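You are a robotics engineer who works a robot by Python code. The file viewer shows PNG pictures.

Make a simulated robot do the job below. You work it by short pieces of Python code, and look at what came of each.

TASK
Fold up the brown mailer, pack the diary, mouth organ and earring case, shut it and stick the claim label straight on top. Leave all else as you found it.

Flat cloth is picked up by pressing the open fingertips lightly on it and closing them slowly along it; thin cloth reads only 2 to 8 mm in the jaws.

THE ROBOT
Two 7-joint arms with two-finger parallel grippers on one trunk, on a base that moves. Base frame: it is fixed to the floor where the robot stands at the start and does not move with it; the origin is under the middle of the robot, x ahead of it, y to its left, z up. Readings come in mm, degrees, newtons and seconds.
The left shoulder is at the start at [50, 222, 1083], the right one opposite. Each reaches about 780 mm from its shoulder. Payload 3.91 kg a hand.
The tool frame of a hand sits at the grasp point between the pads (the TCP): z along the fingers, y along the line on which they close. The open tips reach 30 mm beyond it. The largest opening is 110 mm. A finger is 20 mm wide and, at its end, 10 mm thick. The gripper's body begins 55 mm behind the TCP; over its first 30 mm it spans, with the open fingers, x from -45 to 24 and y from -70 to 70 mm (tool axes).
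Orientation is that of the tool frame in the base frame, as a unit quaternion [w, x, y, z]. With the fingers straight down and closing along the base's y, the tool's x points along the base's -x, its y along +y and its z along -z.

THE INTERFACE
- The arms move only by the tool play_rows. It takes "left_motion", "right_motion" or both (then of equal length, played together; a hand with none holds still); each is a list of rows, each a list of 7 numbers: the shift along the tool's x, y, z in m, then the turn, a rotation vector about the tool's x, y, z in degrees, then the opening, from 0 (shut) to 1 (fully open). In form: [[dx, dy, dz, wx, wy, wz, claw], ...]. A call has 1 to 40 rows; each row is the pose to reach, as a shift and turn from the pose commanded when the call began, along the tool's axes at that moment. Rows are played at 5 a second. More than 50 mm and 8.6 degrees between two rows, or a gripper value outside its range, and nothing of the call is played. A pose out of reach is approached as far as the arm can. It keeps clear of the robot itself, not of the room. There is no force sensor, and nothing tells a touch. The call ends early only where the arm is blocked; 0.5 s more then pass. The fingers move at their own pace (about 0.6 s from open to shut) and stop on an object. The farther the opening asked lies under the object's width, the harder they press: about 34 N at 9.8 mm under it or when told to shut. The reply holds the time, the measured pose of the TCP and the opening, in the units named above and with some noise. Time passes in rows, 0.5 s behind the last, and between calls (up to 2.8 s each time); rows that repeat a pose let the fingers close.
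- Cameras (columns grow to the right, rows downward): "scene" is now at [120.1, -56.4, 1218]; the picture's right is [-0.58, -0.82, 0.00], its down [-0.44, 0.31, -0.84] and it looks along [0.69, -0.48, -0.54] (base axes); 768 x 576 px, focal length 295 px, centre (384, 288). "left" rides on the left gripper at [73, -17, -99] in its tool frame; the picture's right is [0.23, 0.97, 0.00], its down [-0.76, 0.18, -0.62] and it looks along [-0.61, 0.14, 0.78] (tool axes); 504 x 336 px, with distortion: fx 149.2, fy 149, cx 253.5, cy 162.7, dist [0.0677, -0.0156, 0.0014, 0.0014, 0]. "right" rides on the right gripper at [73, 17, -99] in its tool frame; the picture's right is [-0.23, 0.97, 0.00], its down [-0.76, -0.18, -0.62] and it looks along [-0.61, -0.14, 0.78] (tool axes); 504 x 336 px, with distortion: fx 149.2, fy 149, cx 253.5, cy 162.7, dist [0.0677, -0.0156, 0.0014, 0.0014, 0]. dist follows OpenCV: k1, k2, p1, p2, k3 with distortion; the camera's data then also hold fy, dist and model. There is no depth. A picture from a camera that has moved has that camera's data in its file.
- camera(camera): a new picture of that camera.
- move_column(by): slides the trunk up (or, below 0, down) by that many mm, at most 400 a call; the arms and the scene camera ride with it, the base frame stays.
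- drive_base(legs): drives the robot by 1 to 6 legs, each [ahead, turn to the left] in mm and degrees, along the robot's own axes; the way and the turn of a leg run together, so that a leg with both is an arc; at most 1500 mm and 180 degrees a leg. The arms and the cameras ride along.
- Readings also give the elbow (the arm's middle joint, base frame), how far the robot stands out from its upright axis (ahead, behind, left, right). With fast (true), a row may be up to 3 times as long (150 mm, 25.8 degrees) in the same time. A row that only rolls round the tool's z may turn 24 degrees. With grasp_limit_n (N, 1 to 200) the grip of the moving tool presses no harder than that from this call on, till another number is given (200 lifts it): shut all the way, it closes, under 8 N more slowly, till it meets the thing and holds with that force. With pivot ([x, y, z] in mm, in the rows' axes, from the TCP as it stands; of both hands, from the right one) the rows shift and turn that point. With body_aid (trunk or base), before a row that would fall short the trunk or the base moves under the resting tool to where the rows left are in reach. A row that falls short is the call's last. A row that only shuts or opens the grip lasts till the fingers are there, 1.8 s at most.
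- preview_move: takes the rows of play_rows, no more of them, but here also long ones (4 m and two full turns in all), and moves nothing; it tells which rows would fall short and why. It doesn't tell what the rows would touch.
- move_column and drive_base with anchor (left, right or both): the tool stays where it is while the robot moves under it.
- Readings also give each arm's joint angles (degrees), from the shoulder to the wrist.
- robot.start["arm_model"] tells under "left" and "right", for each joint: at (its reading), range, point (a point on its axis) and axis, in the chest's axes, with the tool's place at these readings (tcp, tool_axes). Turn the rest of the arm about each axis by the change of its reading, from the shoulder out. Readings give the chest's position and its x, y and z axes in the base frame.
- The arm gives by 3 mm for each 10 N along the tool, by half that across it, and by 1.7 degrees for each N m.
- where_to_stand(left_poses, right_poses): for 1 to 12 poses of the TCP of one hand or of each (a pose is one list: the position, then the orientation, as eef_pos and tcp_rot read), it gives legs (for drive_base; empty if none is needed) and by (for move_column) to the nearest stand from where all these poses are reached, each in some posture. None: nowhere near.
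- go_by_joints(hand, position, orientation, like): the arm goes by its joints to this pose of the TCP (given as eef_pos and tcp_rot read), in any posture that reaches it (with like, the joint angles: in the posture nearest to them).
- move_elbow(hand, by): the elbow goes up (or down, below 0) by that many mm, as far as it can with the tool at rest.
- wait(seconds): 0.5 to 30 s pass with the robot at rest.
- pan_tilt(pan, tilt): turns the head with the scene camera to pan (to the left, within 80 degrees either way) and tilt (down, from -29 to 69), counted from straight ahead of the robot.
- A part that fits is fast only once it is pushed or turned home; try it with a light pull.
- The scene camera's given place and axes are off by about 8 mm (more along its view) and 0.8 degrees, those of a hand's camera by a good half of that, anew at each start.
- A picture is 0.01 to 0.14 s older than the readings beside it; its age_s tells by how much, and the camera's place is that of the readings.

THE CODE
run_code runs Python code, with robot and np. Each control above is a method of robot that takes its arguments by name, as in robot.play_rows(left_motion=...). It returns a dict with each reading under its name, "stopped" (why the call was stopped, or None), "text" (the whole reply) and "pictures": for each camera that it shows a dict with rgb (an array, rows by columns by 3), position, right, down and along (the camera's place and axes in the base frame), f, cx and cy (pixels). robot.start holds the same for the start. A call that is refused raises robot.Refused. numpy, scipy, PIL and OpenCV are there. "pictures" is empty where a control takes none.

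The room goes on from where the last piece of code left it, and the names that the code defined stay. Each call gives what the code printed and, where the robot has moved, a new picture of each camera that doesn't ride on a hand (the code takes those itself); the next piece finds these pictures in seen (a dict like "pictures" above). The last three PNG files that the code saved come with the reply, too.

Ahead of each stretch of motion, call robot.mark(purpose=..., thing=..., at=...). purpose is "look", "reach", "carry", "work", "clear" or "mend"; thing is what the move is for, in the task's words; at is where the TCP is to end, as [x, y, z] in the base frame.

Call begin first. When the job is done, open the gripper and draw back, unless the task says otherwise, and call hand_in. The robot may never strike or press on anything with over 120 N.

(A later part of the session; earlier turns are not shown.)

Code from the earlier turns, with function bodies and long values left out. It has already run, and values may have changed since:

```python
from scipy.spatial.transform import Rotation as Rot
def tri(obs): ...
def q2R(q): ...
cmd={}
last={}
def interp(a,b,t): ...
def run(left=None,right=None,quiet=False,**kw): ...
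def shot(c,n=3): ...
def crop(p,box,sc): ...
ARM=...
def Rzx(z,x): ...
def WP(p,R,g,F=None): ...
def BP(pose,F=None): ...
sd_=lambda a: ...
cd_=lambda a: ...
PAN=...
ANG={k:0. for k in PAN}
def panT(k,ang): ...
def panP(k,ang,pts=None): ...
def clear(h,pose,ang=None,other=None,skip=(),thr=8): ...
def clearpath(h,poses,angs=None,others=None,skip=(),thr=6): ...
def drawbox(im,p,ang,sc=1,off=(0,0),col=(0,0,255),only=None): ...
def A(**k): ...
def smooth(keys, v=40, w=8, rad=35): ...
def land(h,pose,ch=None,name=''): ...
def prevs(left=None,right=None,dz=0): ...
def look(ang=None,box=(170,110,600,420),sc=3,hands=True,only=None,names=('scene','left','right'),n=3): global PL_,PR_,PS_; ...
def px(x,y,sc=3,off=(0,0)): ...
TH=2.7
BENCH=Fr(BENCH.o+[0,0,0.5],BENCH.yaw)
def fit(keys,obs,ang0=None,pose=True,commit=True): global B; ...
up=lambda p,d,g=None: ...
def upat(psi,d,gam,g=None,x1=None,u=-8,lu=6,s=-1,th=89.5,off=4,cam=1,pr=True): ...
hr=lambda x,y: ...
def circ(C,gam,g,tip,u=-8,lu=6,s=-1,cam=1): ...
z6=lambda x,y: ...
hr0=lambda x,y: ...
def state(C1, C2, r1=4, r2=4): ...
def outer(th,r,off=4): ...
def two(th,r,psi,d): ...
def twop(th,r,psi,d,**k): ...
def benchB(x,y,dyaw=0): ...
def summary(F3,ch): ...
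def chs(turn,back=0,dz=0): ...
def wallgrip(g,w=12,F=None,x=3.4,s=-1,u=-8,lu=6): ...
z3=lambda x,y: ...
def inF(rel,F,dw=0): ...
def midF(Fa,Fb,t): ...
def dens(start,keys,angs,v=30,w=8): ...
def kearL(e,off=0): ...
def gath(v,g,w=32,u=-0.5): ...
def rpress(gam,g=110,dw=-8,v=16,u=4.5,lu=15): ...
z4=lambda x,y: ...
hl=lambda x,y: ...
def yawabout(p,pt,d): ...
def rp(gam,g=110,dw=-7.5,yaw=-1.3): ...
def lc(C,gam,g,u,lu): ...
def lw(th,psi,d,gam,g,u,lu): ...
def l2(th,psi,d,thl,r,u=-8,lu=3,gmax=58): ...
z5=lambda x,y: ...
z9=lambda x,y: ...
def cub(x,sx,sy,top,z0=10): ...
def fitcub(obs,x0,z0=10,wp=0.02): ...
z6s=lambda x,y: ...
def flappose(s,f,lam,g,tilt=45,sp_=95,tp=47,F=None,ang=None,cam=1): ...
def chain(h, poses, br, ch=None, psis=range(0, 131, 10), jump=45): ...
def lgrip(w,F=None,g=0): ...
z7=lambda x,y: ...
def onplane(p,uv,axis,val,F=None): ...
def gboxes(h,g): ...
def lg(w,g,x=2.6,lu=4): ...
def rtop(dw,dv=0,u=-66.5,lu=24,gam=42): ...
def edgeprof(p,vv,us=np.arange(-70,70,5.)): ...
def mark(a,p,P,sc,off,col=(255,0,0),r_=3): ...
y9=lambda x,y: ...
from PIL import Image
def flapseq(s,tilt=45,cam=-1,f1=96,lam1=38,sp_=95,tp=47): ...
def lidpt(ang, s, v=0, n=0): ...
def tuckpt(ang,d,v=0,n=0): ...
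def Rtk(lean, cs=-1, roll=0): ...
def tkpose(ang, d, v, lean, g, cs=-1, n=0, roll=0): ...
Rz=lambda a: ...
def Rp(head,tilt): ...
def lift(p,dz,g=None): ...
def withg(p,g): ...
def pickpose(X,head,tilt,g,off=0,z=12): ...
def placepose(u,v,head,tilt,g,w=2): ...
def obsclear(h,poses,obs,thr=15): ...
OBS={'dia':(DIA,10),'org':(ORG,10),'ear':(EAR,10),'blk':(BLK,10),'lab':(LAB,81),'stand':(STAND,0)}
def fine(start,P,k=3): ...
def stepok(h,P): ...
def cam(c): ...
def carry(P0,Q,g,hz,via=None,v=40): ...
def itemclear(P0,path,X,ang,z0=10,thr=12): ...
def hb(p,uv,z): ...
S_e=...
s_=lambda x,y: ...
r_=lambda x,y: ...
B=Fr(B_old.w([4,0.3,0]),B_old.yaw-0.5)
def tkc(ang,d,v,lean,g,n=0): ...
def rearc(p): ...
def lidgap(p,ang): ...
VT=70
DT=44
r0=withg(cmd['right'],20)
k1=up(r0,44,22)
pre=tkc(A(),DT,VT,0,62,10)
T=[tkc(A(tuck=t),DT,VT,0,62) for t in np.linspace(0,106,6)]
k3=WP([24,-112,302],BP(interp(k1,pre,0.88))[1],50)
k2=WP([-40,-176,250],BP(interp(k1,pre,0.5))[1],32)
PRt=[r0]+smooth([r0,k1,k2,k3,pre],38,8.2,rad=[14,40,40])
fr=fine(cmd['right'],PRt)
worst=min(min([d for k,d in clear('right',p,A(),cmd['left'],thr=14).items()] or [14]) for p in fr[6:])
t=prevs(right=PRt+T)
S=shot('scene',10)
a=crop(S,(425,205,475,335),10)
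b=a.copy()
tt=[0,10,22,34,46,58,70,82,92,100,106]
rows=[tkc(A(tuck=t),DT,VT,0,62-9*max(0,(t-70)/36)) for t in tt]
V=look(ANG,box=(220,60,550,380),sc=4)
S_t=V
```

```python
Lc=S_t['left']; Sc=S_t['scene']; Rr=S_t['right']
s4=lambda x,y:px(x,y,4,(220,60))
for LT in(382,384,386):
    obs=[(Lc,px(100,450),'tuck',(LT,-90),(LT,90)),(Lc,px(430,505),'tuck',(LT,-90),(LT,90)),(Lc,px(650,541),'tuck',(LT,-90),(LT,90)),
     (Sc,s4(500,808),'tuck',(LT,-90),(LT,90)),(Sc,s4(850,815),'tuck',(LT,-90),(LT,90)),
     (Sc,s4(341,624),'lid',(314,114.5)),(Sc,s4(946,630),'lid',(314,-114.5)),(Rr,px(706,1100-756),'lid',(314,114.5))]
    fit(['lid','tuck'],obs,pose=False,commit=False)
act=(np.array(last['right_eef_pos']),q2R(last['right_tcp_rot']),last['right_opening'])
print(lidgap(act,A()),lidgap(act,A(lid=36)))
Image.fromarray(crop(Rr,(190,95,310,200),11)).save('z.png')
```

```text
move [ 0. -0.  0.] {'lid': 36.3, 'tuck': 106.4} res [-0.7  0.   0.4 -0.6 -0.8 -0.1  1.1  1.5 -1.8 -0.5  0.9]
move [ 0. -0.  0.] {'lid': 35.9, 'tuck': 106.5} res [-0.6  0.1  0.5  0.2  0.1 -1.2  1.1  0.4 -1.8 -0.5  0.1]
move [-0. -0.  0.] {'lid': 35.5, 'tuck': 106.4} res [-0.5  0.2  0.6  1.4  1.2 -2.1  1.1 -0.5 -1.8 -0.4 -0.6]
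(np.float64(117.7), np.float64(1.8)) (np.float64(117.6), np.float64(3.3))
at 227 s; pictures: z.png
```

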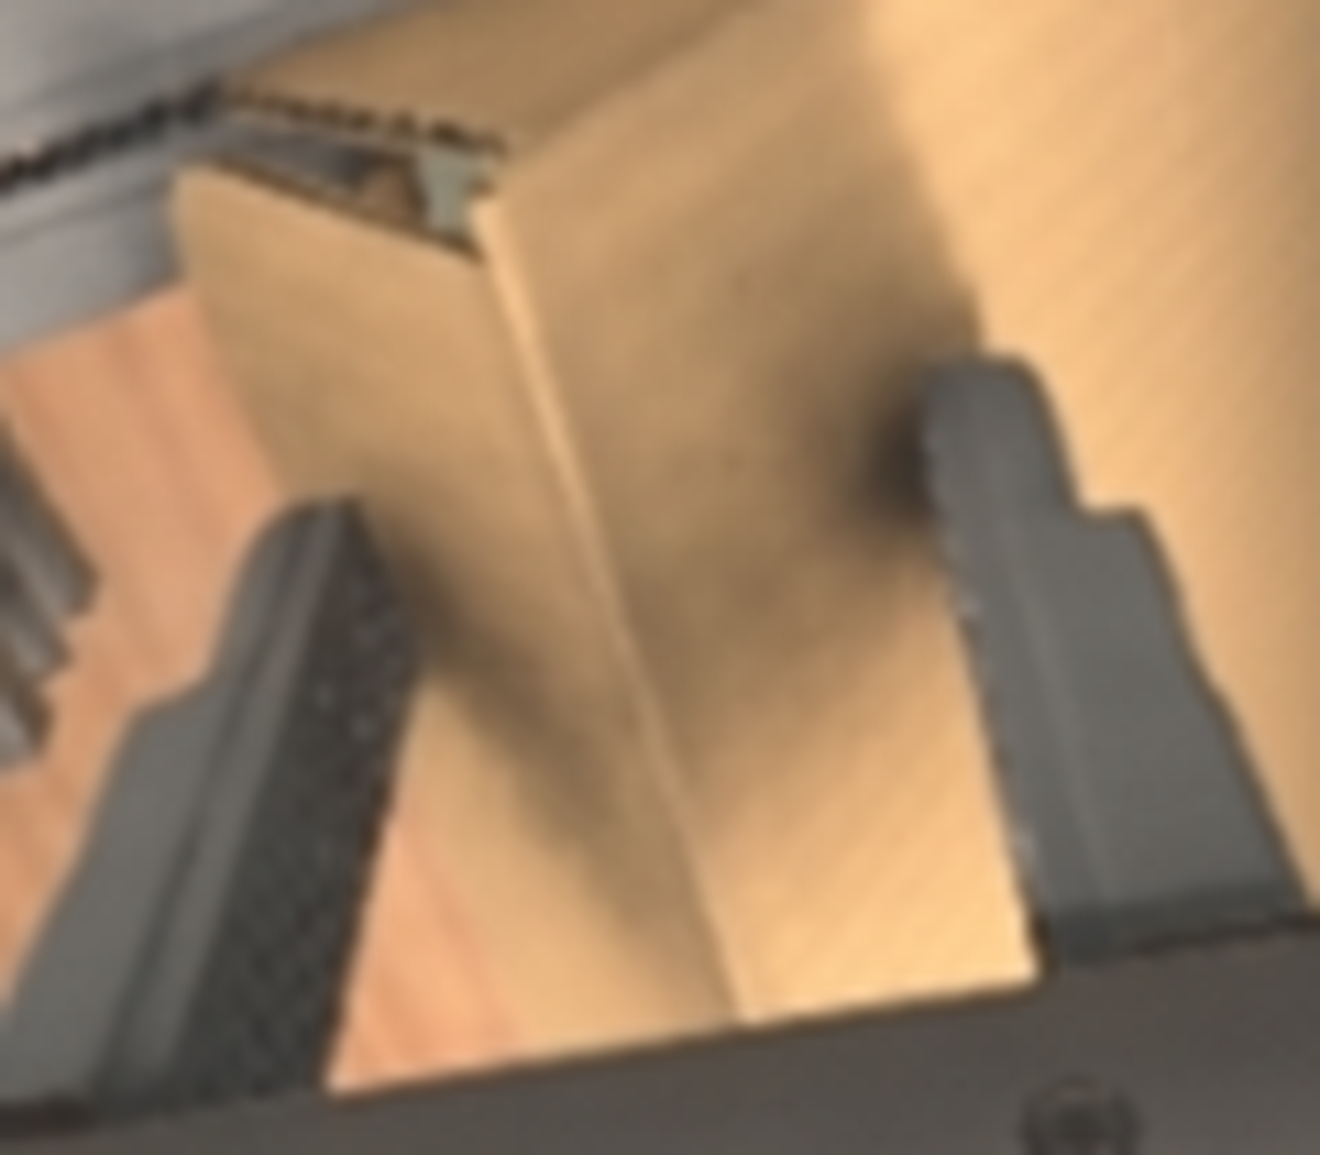

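```python
PAN['tuck']=PAN['tuck'][:3]+([(314,-110),(364,-110),(378,-104),(384,-90),(384,90),(378,104),(364,110),(314,110)],)
ANG.update(lid=35.9,tuck=106.5)
Se=S_e['scene']; Image.fromarray(crop(Se,(110,185,240,270),10)).save('z.png')
Image.fromarray(crop(Se,(0,100,140,290),6)).save('m.png')
print(ARM['left']['tab'].max(), ARM['left']['tcp']-ARM['left']['pt'][5])
def Rlab(head,cs,roll=0,pitch=0):
    # hand level, pointing along head; camera to the left (cs=1) or right (cs=-1)
    return Rz(head)*Rot.from_euler('y',pitch,degrees=True)*Rot.from_euler('x',roll,degrees=True)*Rzx([1,0,0],[0,cs,0])
def attip(p,R,g,F): return WP(np.array(p,float)-R.apply([0,0,30.]),R,g,F)
l0=cmd['left']
for cs in(1,-1):
  for hd in(-6,-20,-35):
    pick=attip([381,581,85],Rlab(hd,cs),0,BENCH); lay=attip([46,46,92],Rlab(hd-84,cs,8),0,B)
    seq=[l0,up(l0,50),up(pick,60),pick,lift(pick,50),lift(lay,45),lay]
    D,_=dens(seq[0],seq[1:],[0]*7,50,12)
    print(cs,hd,chain('left',D,-1),chain('left',D[-25:],1)); land('left',pick,name='  pick'); land('left',lay,name='  lay')
```

```text
587.0064617767799 [   0.    -0.1 -190. ]
1 -6 (15, [0, 20, 40, 70, 70, 90, 110, 120], [71, 17, -132, 37, -140, -80, 129]) (17, [0, 30, 40, 40, 10, 0, 0, 0], [41, 3, 1, 37, -89, 95, -20])
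  pick left  | br1 psi 0-120 best 60 m46 [25, 51, -35, 48, 21, 33, -51] | br-1 psi 0-120 best 80 m32 [35, 56, -62, 48, -132, -38, 118]
  lay left  | br1 psi 0-130 best 60 m35 [50, 19, -58, 37, -32, 79, -29] | br-1 psi 0-130 best 50 m18 [47, 17, -48, 37, 139, -81, 154]
1 -20 (-1, None, None) (-1, None, None)
  pick left NONE
  lay left NONE
1 -35 (-1, None, None) (-1, None, None)
  pick left NONE
  lay left NONE
-1 -6 (16, [0, 0, 0, 0, 0, 0, 0, 0], [41, 3, 1, 37, 91, -95, -20]) (16, [10, 40, 60, 60, 50, 60, 70, 70], [50, 19, -58, 37, -32, 79, 151])
  pick left  | br1 psi 0-120 best 60 m43 [25, 51, -35, 48, 21, 33, 129] | br-1 psi 0-120 best 80 m32 [35, 56, -62, 48, -132, -38, -62]
  lay left  | br1 psi 0-130 best 90 m30 [59, 22, -90, 37, -1, 76, 142] | br-1 psi 0-130 best 40 m32 [45, 15, -37, 37, 129, -83, -24]
-1 -20 (-1, None, None) (-1, None, None)
  pick left NONE
  lay left NONE
-1 -35 (-1, None, None) (-1, None, None)
  pick left NONE
  lay left NONE
at 227 s; pictures: z.png, m.png
```

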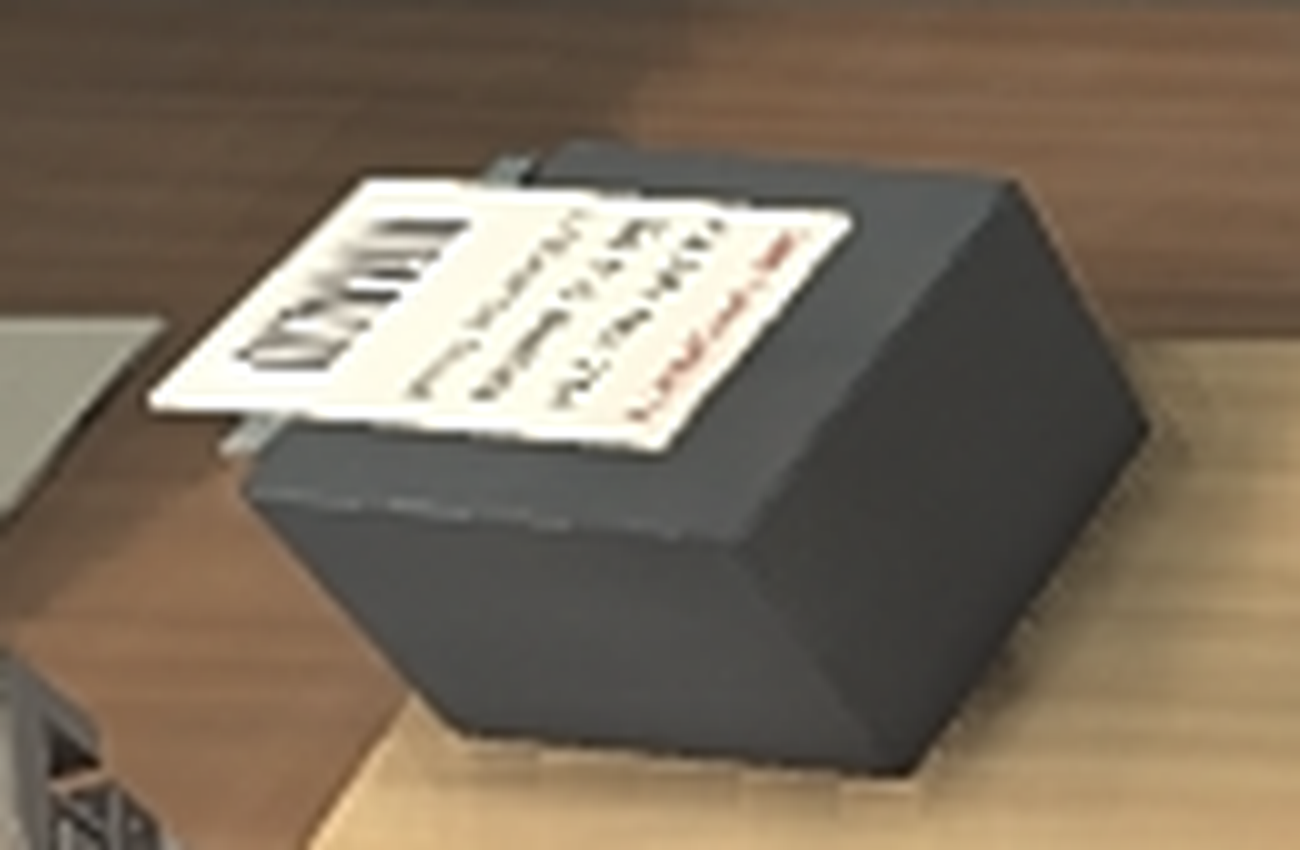

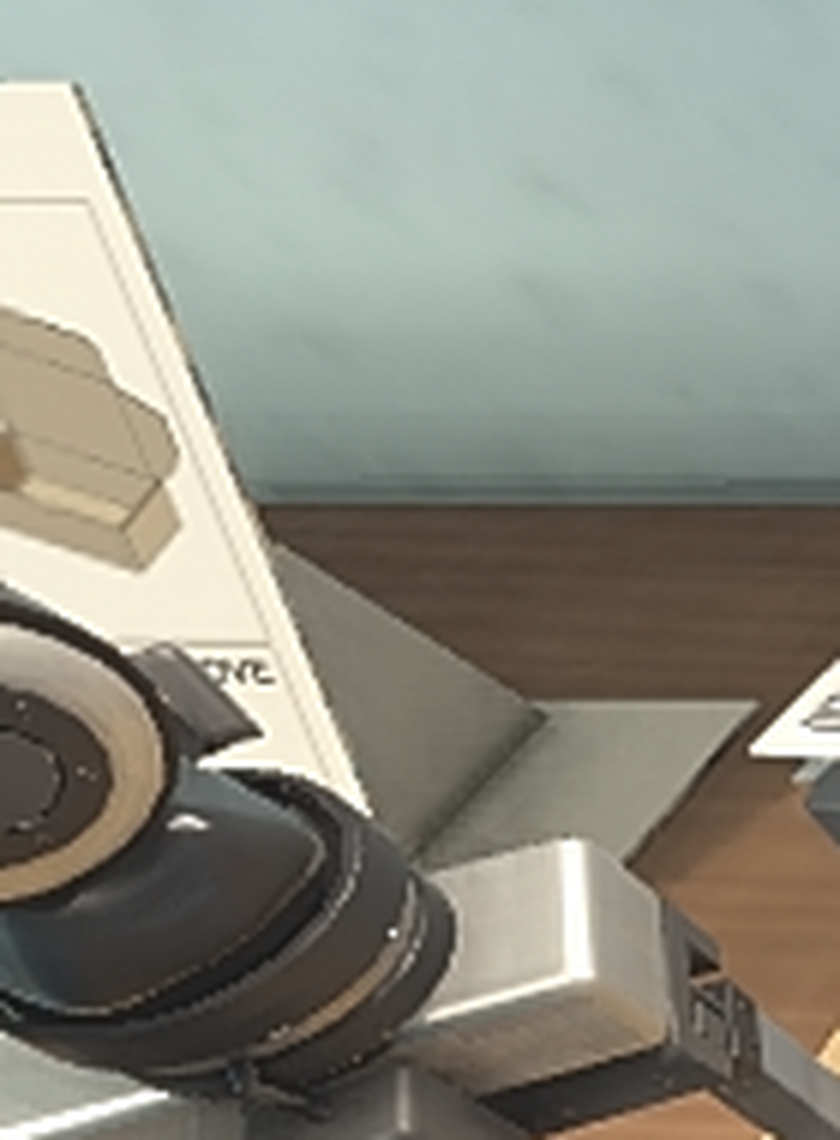

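```python
z_=lambda x,y:px(x,y,10,(110,185))
LC={k:hb(Se,z_(*q),85) for k,q in dict(FL=(147,405),BL=(368,180),BR=(855,217),FR=(665,449),lipF=(220,450),lipB=(505,157),lipF2=(245,455)).items()}
for k,v in LC.items(): print(k,v.round(1), hb(Se,z_(*{'lipF':(220,450),'lipB':(505,157),'lipF2':(245,455)}[k]),81).round(1) if 'lip' in k else '')
LYAW=-6.3; ex=np.array([cd_(LYAW),sd_(LYAW),0]); ey=np.array([-sd_(LYAW),cd_(LYAW),0])
FLc=np.array([353.3,482.3,85.3])+ey*116
print('FL from right corners',FLc.round(1))
pick=attip(FLc+ex*16-ey*12,Rlab(LYAW,-1),0,BENCH); lay=attip([46,46,92],Rlab(-90,-1,8),0,B)
preLb=up(pick,42,26)
l0=withg(cmd['left'],20); a1=up(l0,54,22)
a3=up(pick,85,26); a2=interp(a1,a3,0.4); a2=(a2[0]+B.R.apply([-25,0,10]),a2[1],24)
PLt=[l0]+smooth([l0,a1,a2,a3,preLb],42,8,rad=[14,80,35])
fl=fine(cmd['left'],PLt); clearpath('left',fl[5:],A(),cmd['right'],thr=14); obsclear('left',fl,{k:OBS[k] for k in('blk','lab','stand')},40); print(len(PLt),stepok('left',PLt))
rest=[pick,lift(pick,50),interp(lift(pick,50),lift(lay,45),0.5),lift(lay,45),lay]
print(prevs(left=PLt+rest,right=[WP([0,-255,295],Rtk(0,1),30)]))
```

```text
FL [365.5 593.8  85. ] 
BL [441.4 586.2  85. ] 
BR [429.5 473.   85. ] 
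FR [353.2 481.2  85. ] 
lipF [351.9 571.4  85. ] [356.5 576.5  81. ]
lipB [450.1 559.8  85. ] [455.6 564.8  81. ]
lipF2 [350.5 565.6  85. ] [355.  570.6  81. ]
FL from right corners [366.  597.6  85.3]
left clear: {('tip-', 'tuck'): (3.6, 0), ('tip+', 'DL'): (9.7, 0), ('tip-', 'DL'): (5.7, 1)}
left obs: {('tip+', 'blk'): (13.7, 41), ('tip-', 'blk'): (22.1, 41), ('tip+', 'lab'): (30.4, 41), ('tip-', 'lab'): (32.1, 41), ('fin+', 'blk'): (34.6, 41), ('fin-', 'blk'): (38.7, 41)}
14 [41.5  7.9]
every row is in reach
at 227 s; pictures: scene
```

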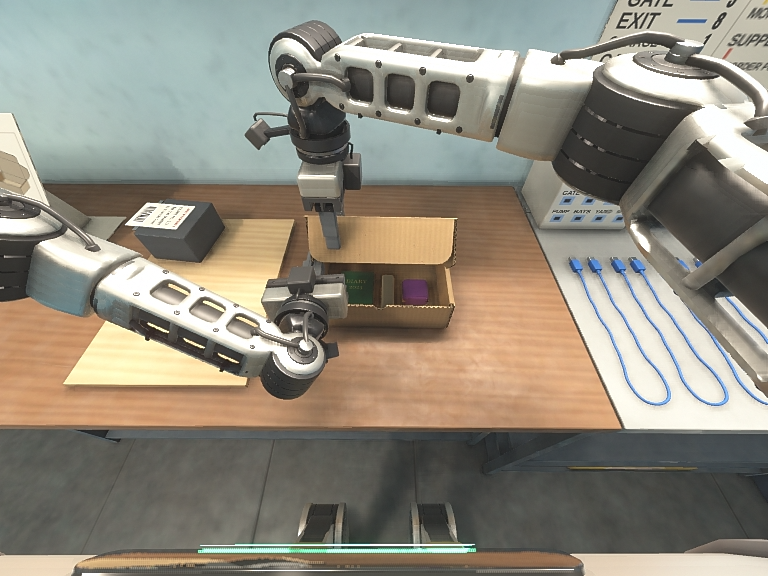

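```python
FLc=np.array([365.6,594.3,85.2])
pick=attip(FLc+ex*16-ey*8,Rlab(LYAW,-1),0,BENCH); preLb=up(pick,44,26)
l0=withg(cmd['left'],24); a1=lift(up(l0,54,24),-5)
a3=up(pick,88,26); a2=interp(a1,a3,0.4); a2=(a2[0]+B.R.apply([-25,0,10]),a2[1],24)
PLt=[l0,lift(up(l0,18),-2)]+smooth([lift(up(l0,18),-2),a1,a2,a3,preLb],42,8,rad=[14,80,35])
print(stepok('left',PLt)); t=prevs(left=PLt); print(t)
if 'every row' in t:
    robot.mark(purpose='reach',thing='claim label',at=[float(x) for x in preLb[0]])
    r=run(left=PLt)
    ANG.update(DL=87)
    V=look(ANG,box=(60,60,550,380),sc=3); S_l=V
```

```text
[40.1  7.7]
every row is in reach
left B [ 36.1 531.1  79.2] err [-2.1 -0.3 -3.3] rot [0.  0.1 0.1] open 24.8 q [8, 40, 6, 58, -30, 34, 156]
right B [-11.6  69.3 200.3] err [ 0.2 -0.7  1.9] rot [ 0.3  0.1 -0. ] open 53.5 q [92, -1, -91, 67, -88, 90, -21]
t 232.5 stopped None chest [130.2, -427.0, 1200.4]
at 233 s; pictures: scene, s.png, h.png
```

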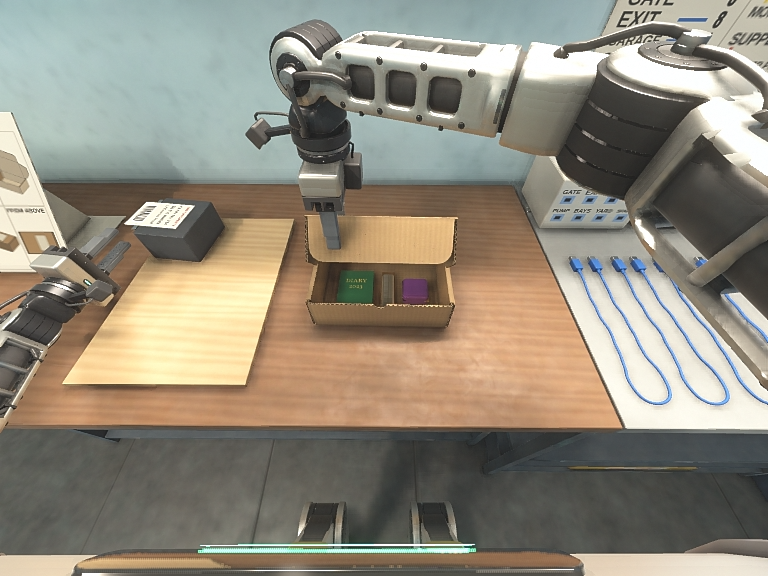

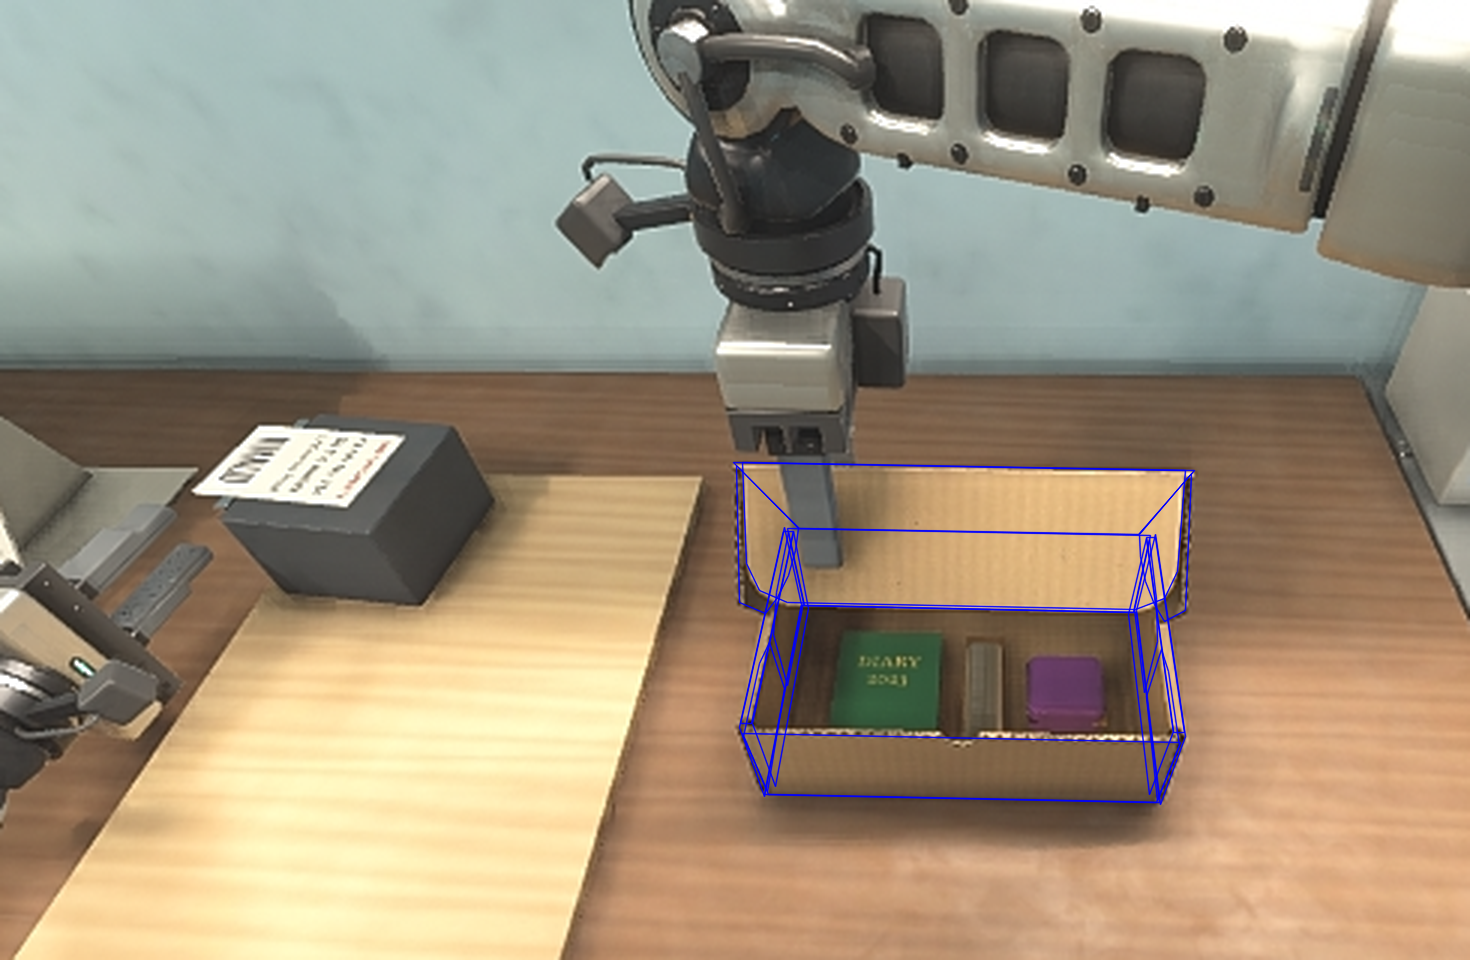

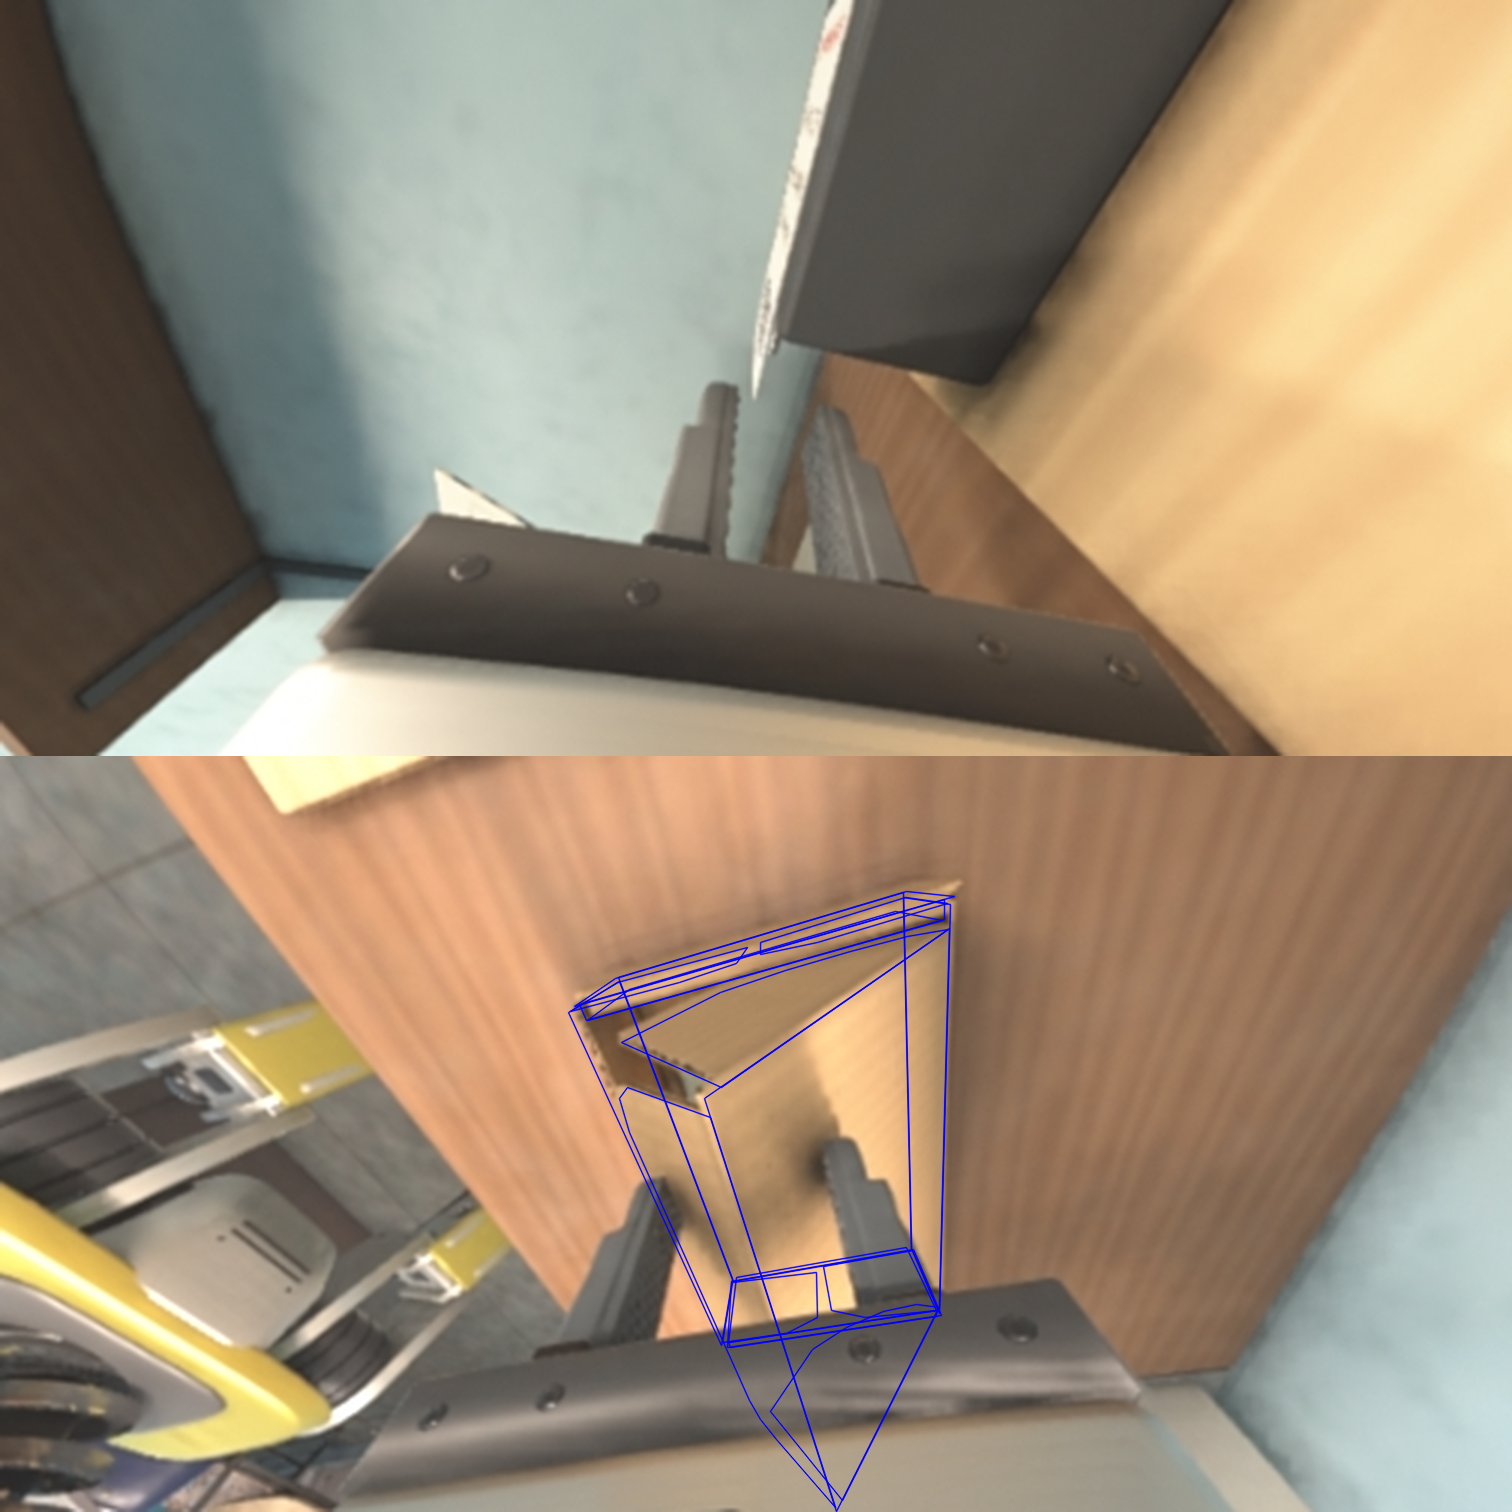

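```python
def aboutH(p,dl,ang=None):
    H=panP('lid',ang or ANG,[(156.5,0)])[0]; q=BP(p); Rr_=Rot.from_euler('y',-dl,degrees=True)
    return WP(H+Rr_.apply(q[0]-H),Rr_*q[1],p[2])
for l in(62,65,67,69,71):
    print(l,'tip',panP('tuck',A(lid=l,tuck=105),[(384,0,-1.35)])[0].round(1),'wall inner top',panP('F',ANG,[(-157.5,0,1.35)])[0].round(1))
K0=cmd['right']
dl=[3,9,15,21,26,30,33.5]
rows=[aboutH(K0,d) for d in dl]
clearpath('right',rows,[A(lid=35.9+d) for d in dl],cmd['left'],skip=('lid','tuck'),thr=20)
t=prevs(right=rows); print(t)
if 'every row' in t:
    robot.mark(purpose='work',thing="mailer's lid",at=[float(x) for x in rows[-1][0]])
    r=run(right=rows)
    ANG.update(lid=69.4,DL=89,DR=89)
    V=look(ANG,box=(220,140,550,380),sc=4,names=('scene','right')); S_k=V
```

```text
62 tip [-76.1   0.   81.2] wall inner top [-86.2   0.   74. ]
65 tip [-76.2   0.   73. ] wall inner top [-86.2   0.   74. ]
67 tip [-76.1   0.   67.6] wall inner top [-86.2   0.   74. ]
69 tip [-75.7   0.   62.1] wall inner top [-86.2   0.   74. ]
71 tip [-75.1   0.   56.7] wall inner top [-86.2   0.   74. ]
right clear: {('tip-', 'F'): (10.9, 6)}
every row is in reach
left B [ 36.3 530.9  79.5] err [-1.9 -0.6 -3. ] rot [0.  0.1 0.1] open 24.8 q [8, 40, 6, 58, -30, 33, 156]
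right B [-64.8  70.3 128.3] err [-0.2  0.3  1. ] rot [-0.  -0.1 -0.3] open 53.6 q [91, 1, -108, 101, -126, 81, 20]
t 234.3 stopped None chest [130.2, -427.1, 1200.4]
at 234 s; pictures: scene, s.png, h.png
```

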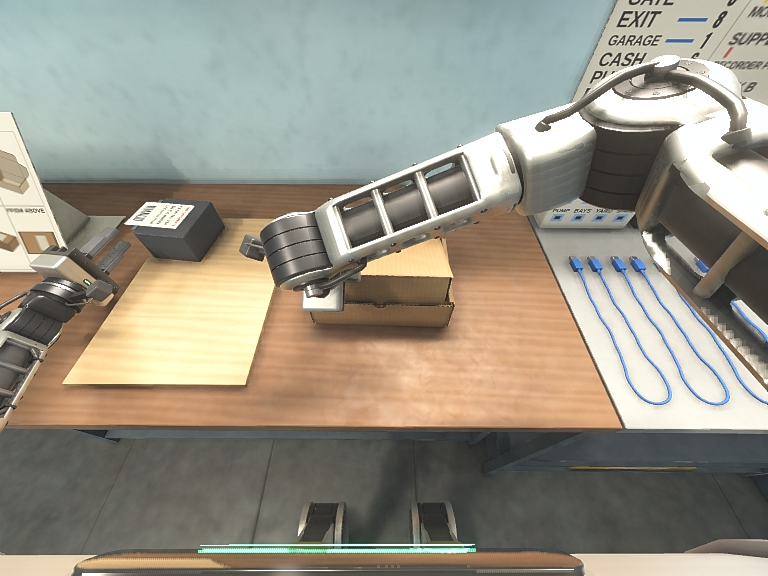

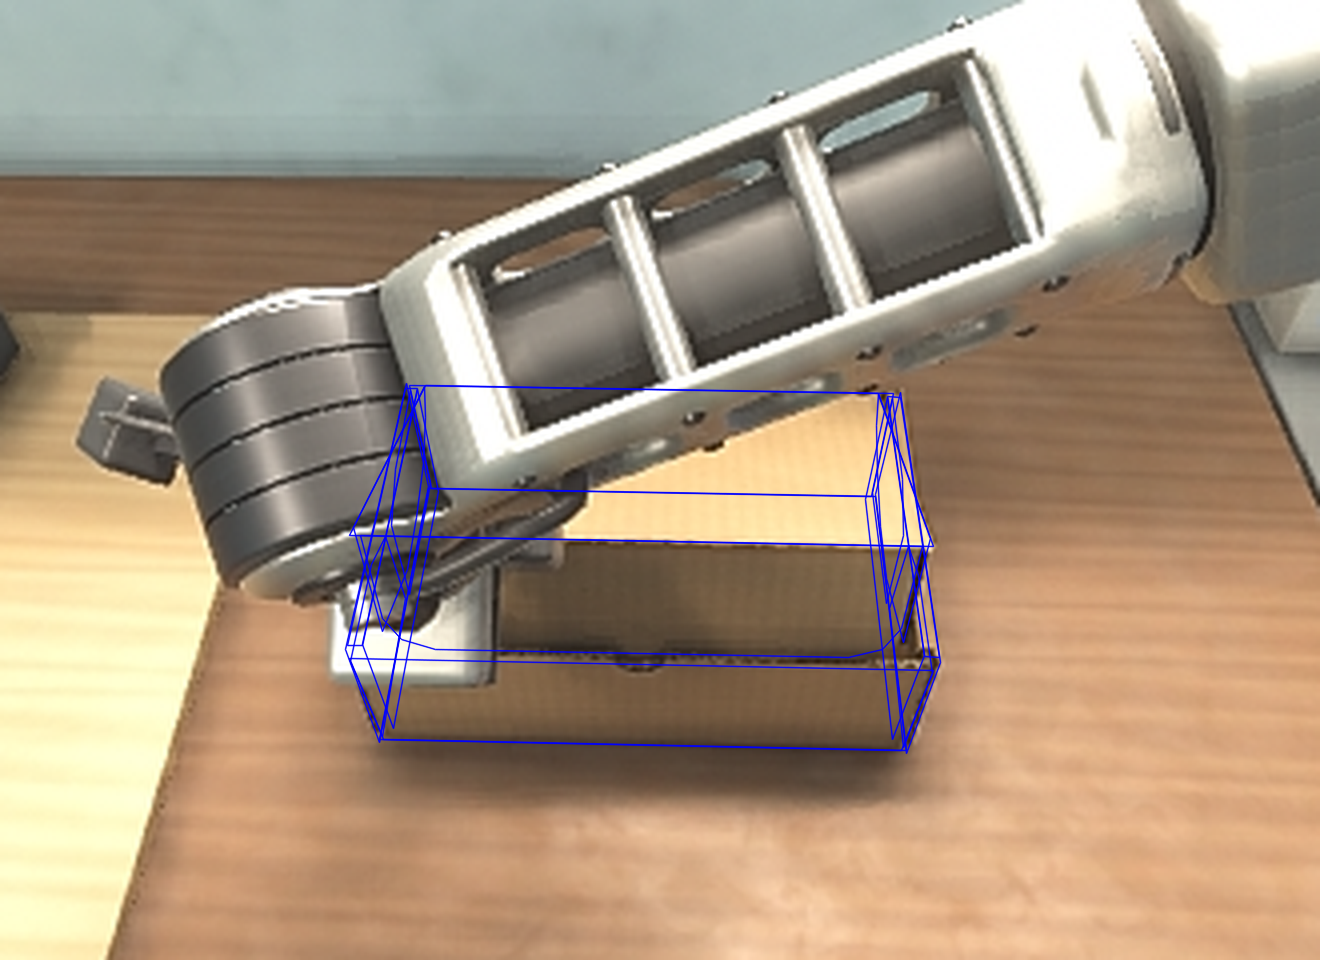

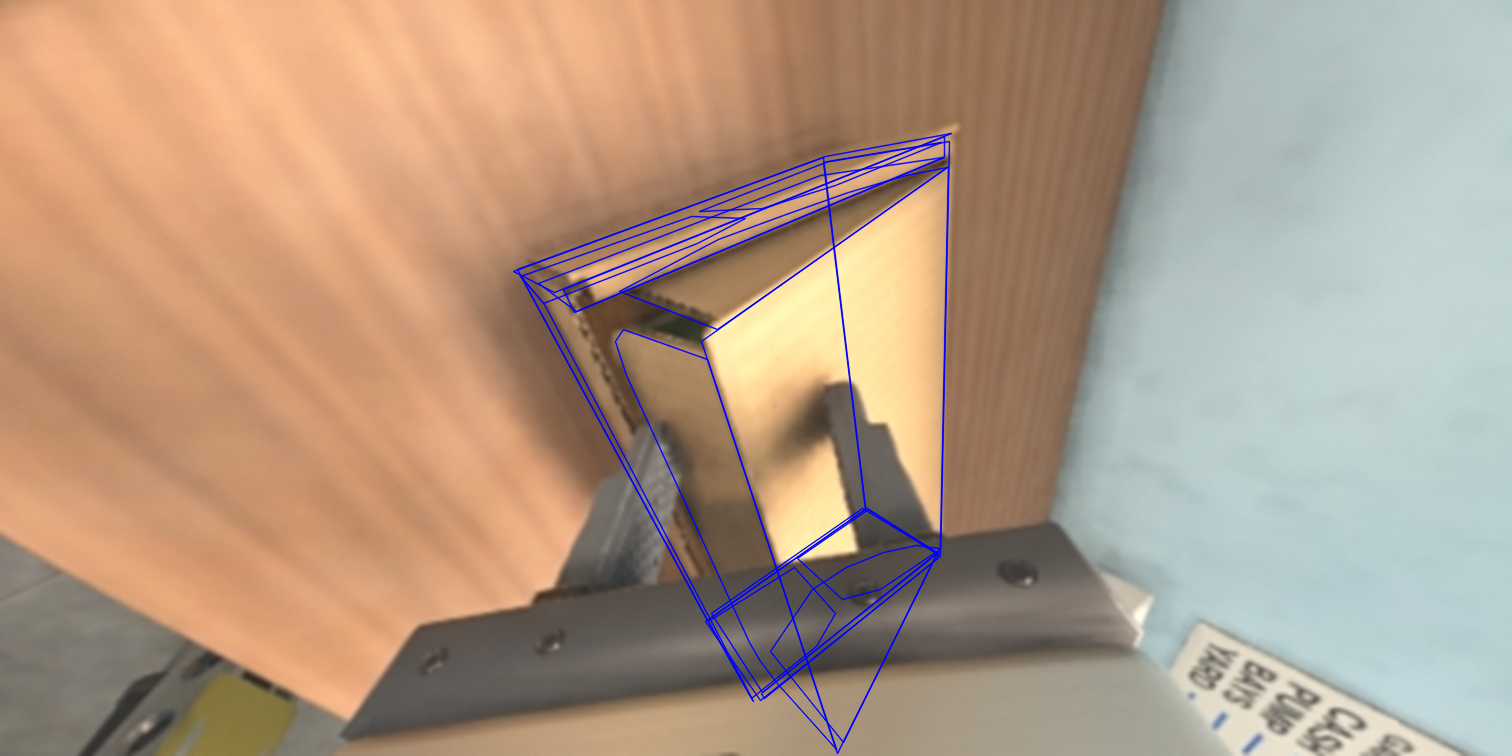

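```python
def rearcorner(p):
    q=BP(p); z=q[1].apply([0,0,1.]); y=q[1].apply([0,1.,0]); y=y*np.sign(y[0]); return q[0]+z*30+y*(p[2]/2)
Rk,t_=panT('lid',ANG); cc=Rk.inv().apply(rearcorner(cmd['right'])-t_); print('corner on lid',(cc-[156.5,0,0]).round(1))
def presspose(lid,lean,g,n,s=None,v=VT):
    Rk,t_=panT('lid',A(lid=lid)); c=Rk.apply([cc[0] if s is None else 156.5+s,v,-(TH/2+n)])+t_
    R=Rtk(lean,1); fwd=Rot.from_euler('y',-lean,degrees=True).apply([1.,0,0])
    return WP(c-fwd*g/2-R.apply([0,0,30.]),R,g)
n0=-cc[2]-TH/2; print(n0)
seq=[(69.9,26),(71.5,18),(74,10),(78,4),(82,0),(86,-2),(89,-3),(91,-3)]
rows=[presspose(l,le,57,n0) for l,le in seq]
for p,(l,le) in zip(rows,seq): print(l,le,BP(p)[0].round(1),{k:round(float(d),1) for k,d in clear('right',p,A(lid=min(l,90),tuck=95),skip=('lid','FL','KL','DL'),thr=12).items()})
print(stepok('right',rows)); t=prevs(right=rows); print(t)
```

```text
corner on lid [113.8  70.   -1.8]
0.4989587704106553
69.9 26 [-65.   70.  130.5] {('tip-', 'F'): 11.4, ('tip-', 'tuck'): -1.4}
71.5 18 [-63.7  70.  132.7] {('tip-', 'tuck'): 3.6}
74 10 [-62.2  70.  132.9] {('tip-', 'tuck'): 8.3}
78 4 [-61.5  70.  128.6] {('tip-', 'tuck'): 11.0}
82 0 [-61.   70.  122.8] {('tip-', 'tuck'): 11.9}
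86 -2 [-60.9  70.  115.9] {('tip-', 'F'): 11.9, ('tip-', 'tuck'): 11.9}
89 -3 [-60.7  70.  110.4] {('tip-', 'F'): 7.3}
91 -3 [-60.7  70.  106.5] {('tip-', 'F'): 3.8}
[6.9 8. ]
every row is in reach
at 234 s; pictures: scene
```

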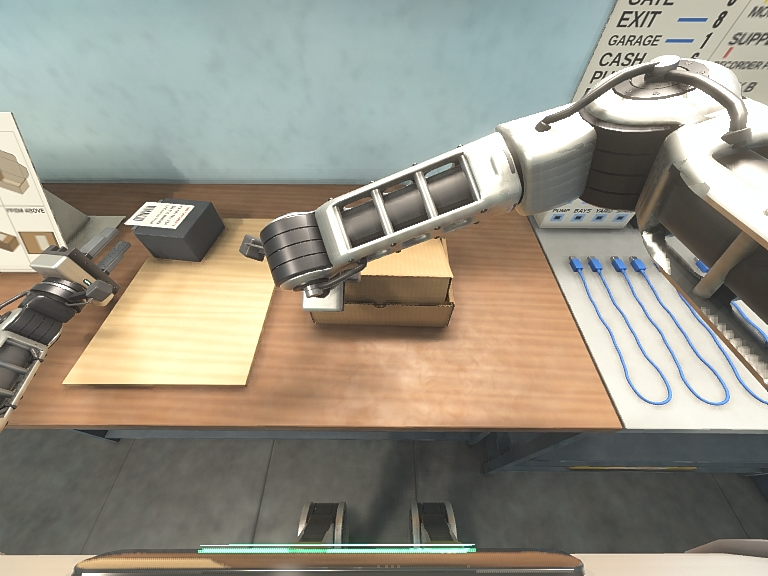

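```python
seq=[(69.9,26),(71.5,18),(74,10),(78,4),(82,0),(86,-2),(89.5,-4),(91.6,-4)]
rows=[presspose(l,le,57,n0) for l,le in seq]
robot.mark(purpose='work',thing="mailer's lid",at=[float(x) for x in rows[-1][0]])
r=run(right=rows)
ANG.update(lid=90,tuck=88,DL=90,DR=90)
V=look(ANG,box=(280,200,490,360),sc=6,names=('scene','right'),only=['lid','F','PL','PR']); S_k=V
act=(np.array(last['right_eef_pos']),q2R(last['right_tcp_rot']),last['right_opening']); print(rearcorner(act).round(1))
```

```text
left B [ 36.4 530.9  79.3] err [-1.8 -0.5 -3.2] rot [0.  0.1 0.1] open 24.8 q [8, 40, 6, 58, -30, 33, 156]
right B [-60.   69.2 106.9] err [ 0.2 -0.8  1.2] rot [ 0.2 -0.1 -0.3] open 56.7 q [83, 1, -97, 75, -91, 82, -14]
t 236.1 stopped None chest [130.4, -427.2, 1200.4]
[-33.7  69.2  75. ]
at 236 s; pictures: scene, s.png, h.png
```

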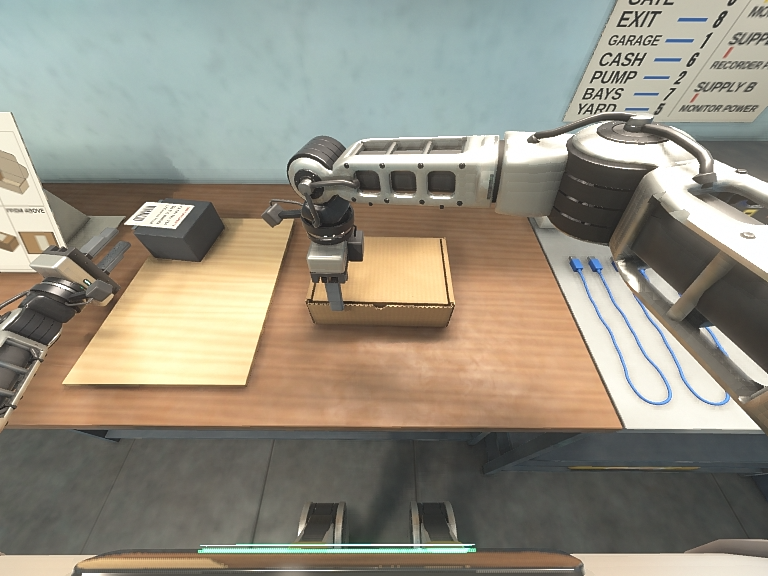

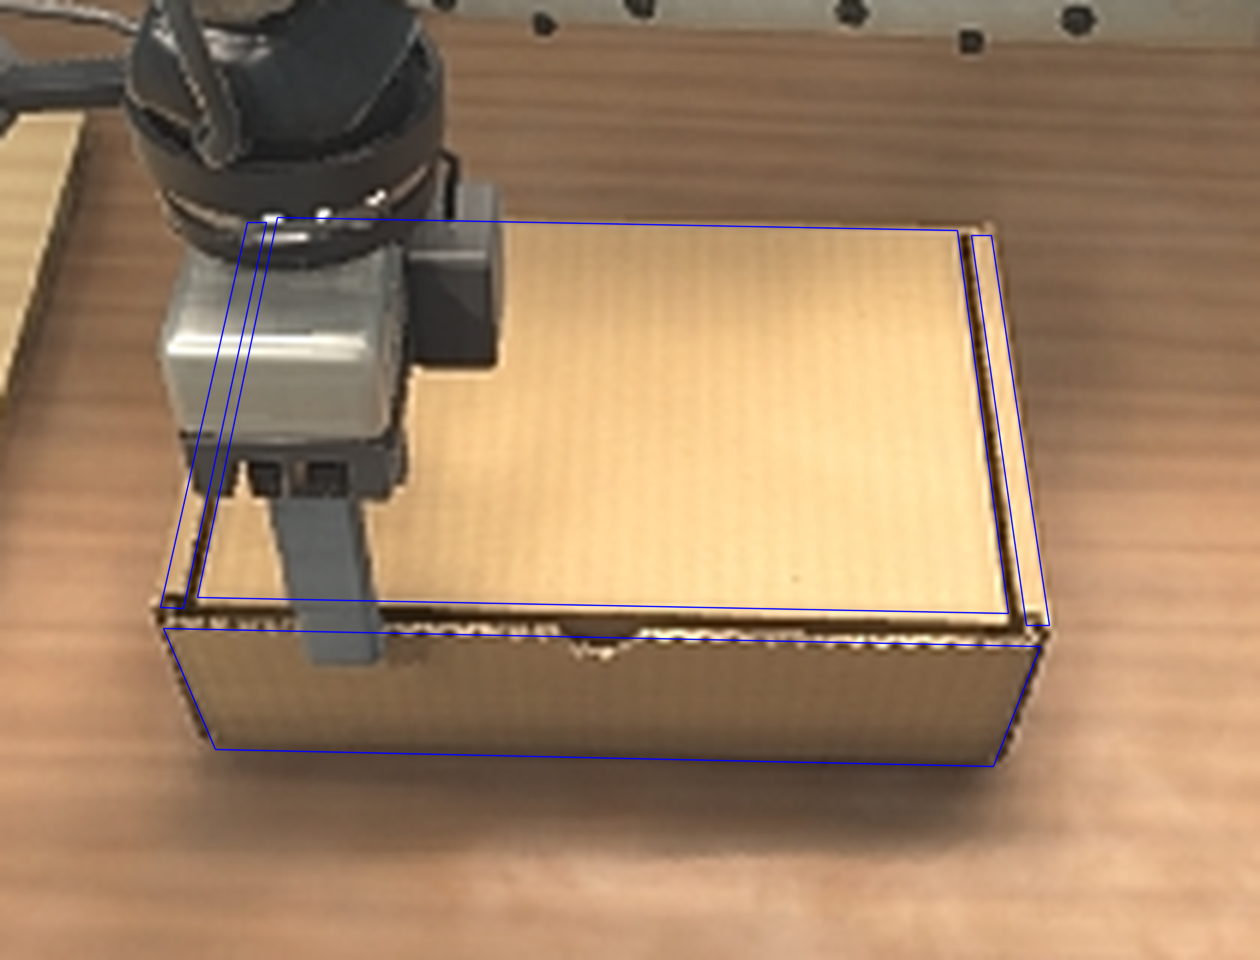

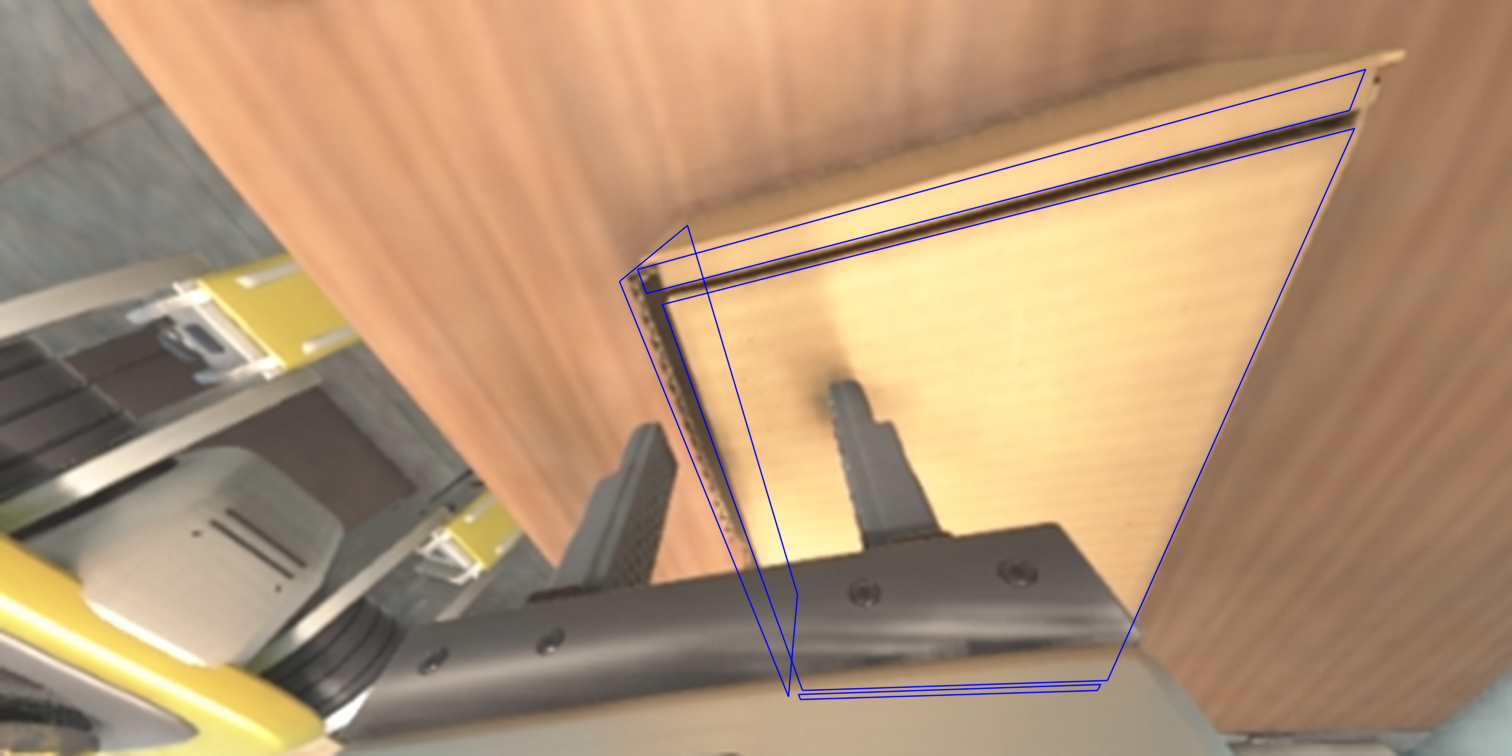

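```python
Lc=shot('left',8); S_l['left']=Lc
a=crop(Lc,(225,85,295,155),15); Image.fromarray(a).save('z.png')
X,e=tri([(Se,*z_(147,405)),(Lc,*px(754,400))]); print('FL',BENCH.l(X).round(1),e.round(1))
X,e=tri([(Se,*z_(220,450)),(Lc,*px(775,353))]); print('lip',BENCH.l(X).round(1),e.round(1))
print('TCP now',BENCH.l(last['left_eef_pos']).round(1),'cmd',BENCH.l(cmd['left'][0]).round(1))
```

```text
FL [364.5 593.5  86.4] [0.9 0.9]
lip [351.9 571.5  85.1] [0.1 0.1]
TCP now [305.3 592.2  82. ] cmd [307.1 592.7  85.2]
at 236 s; pictures: z.png
```

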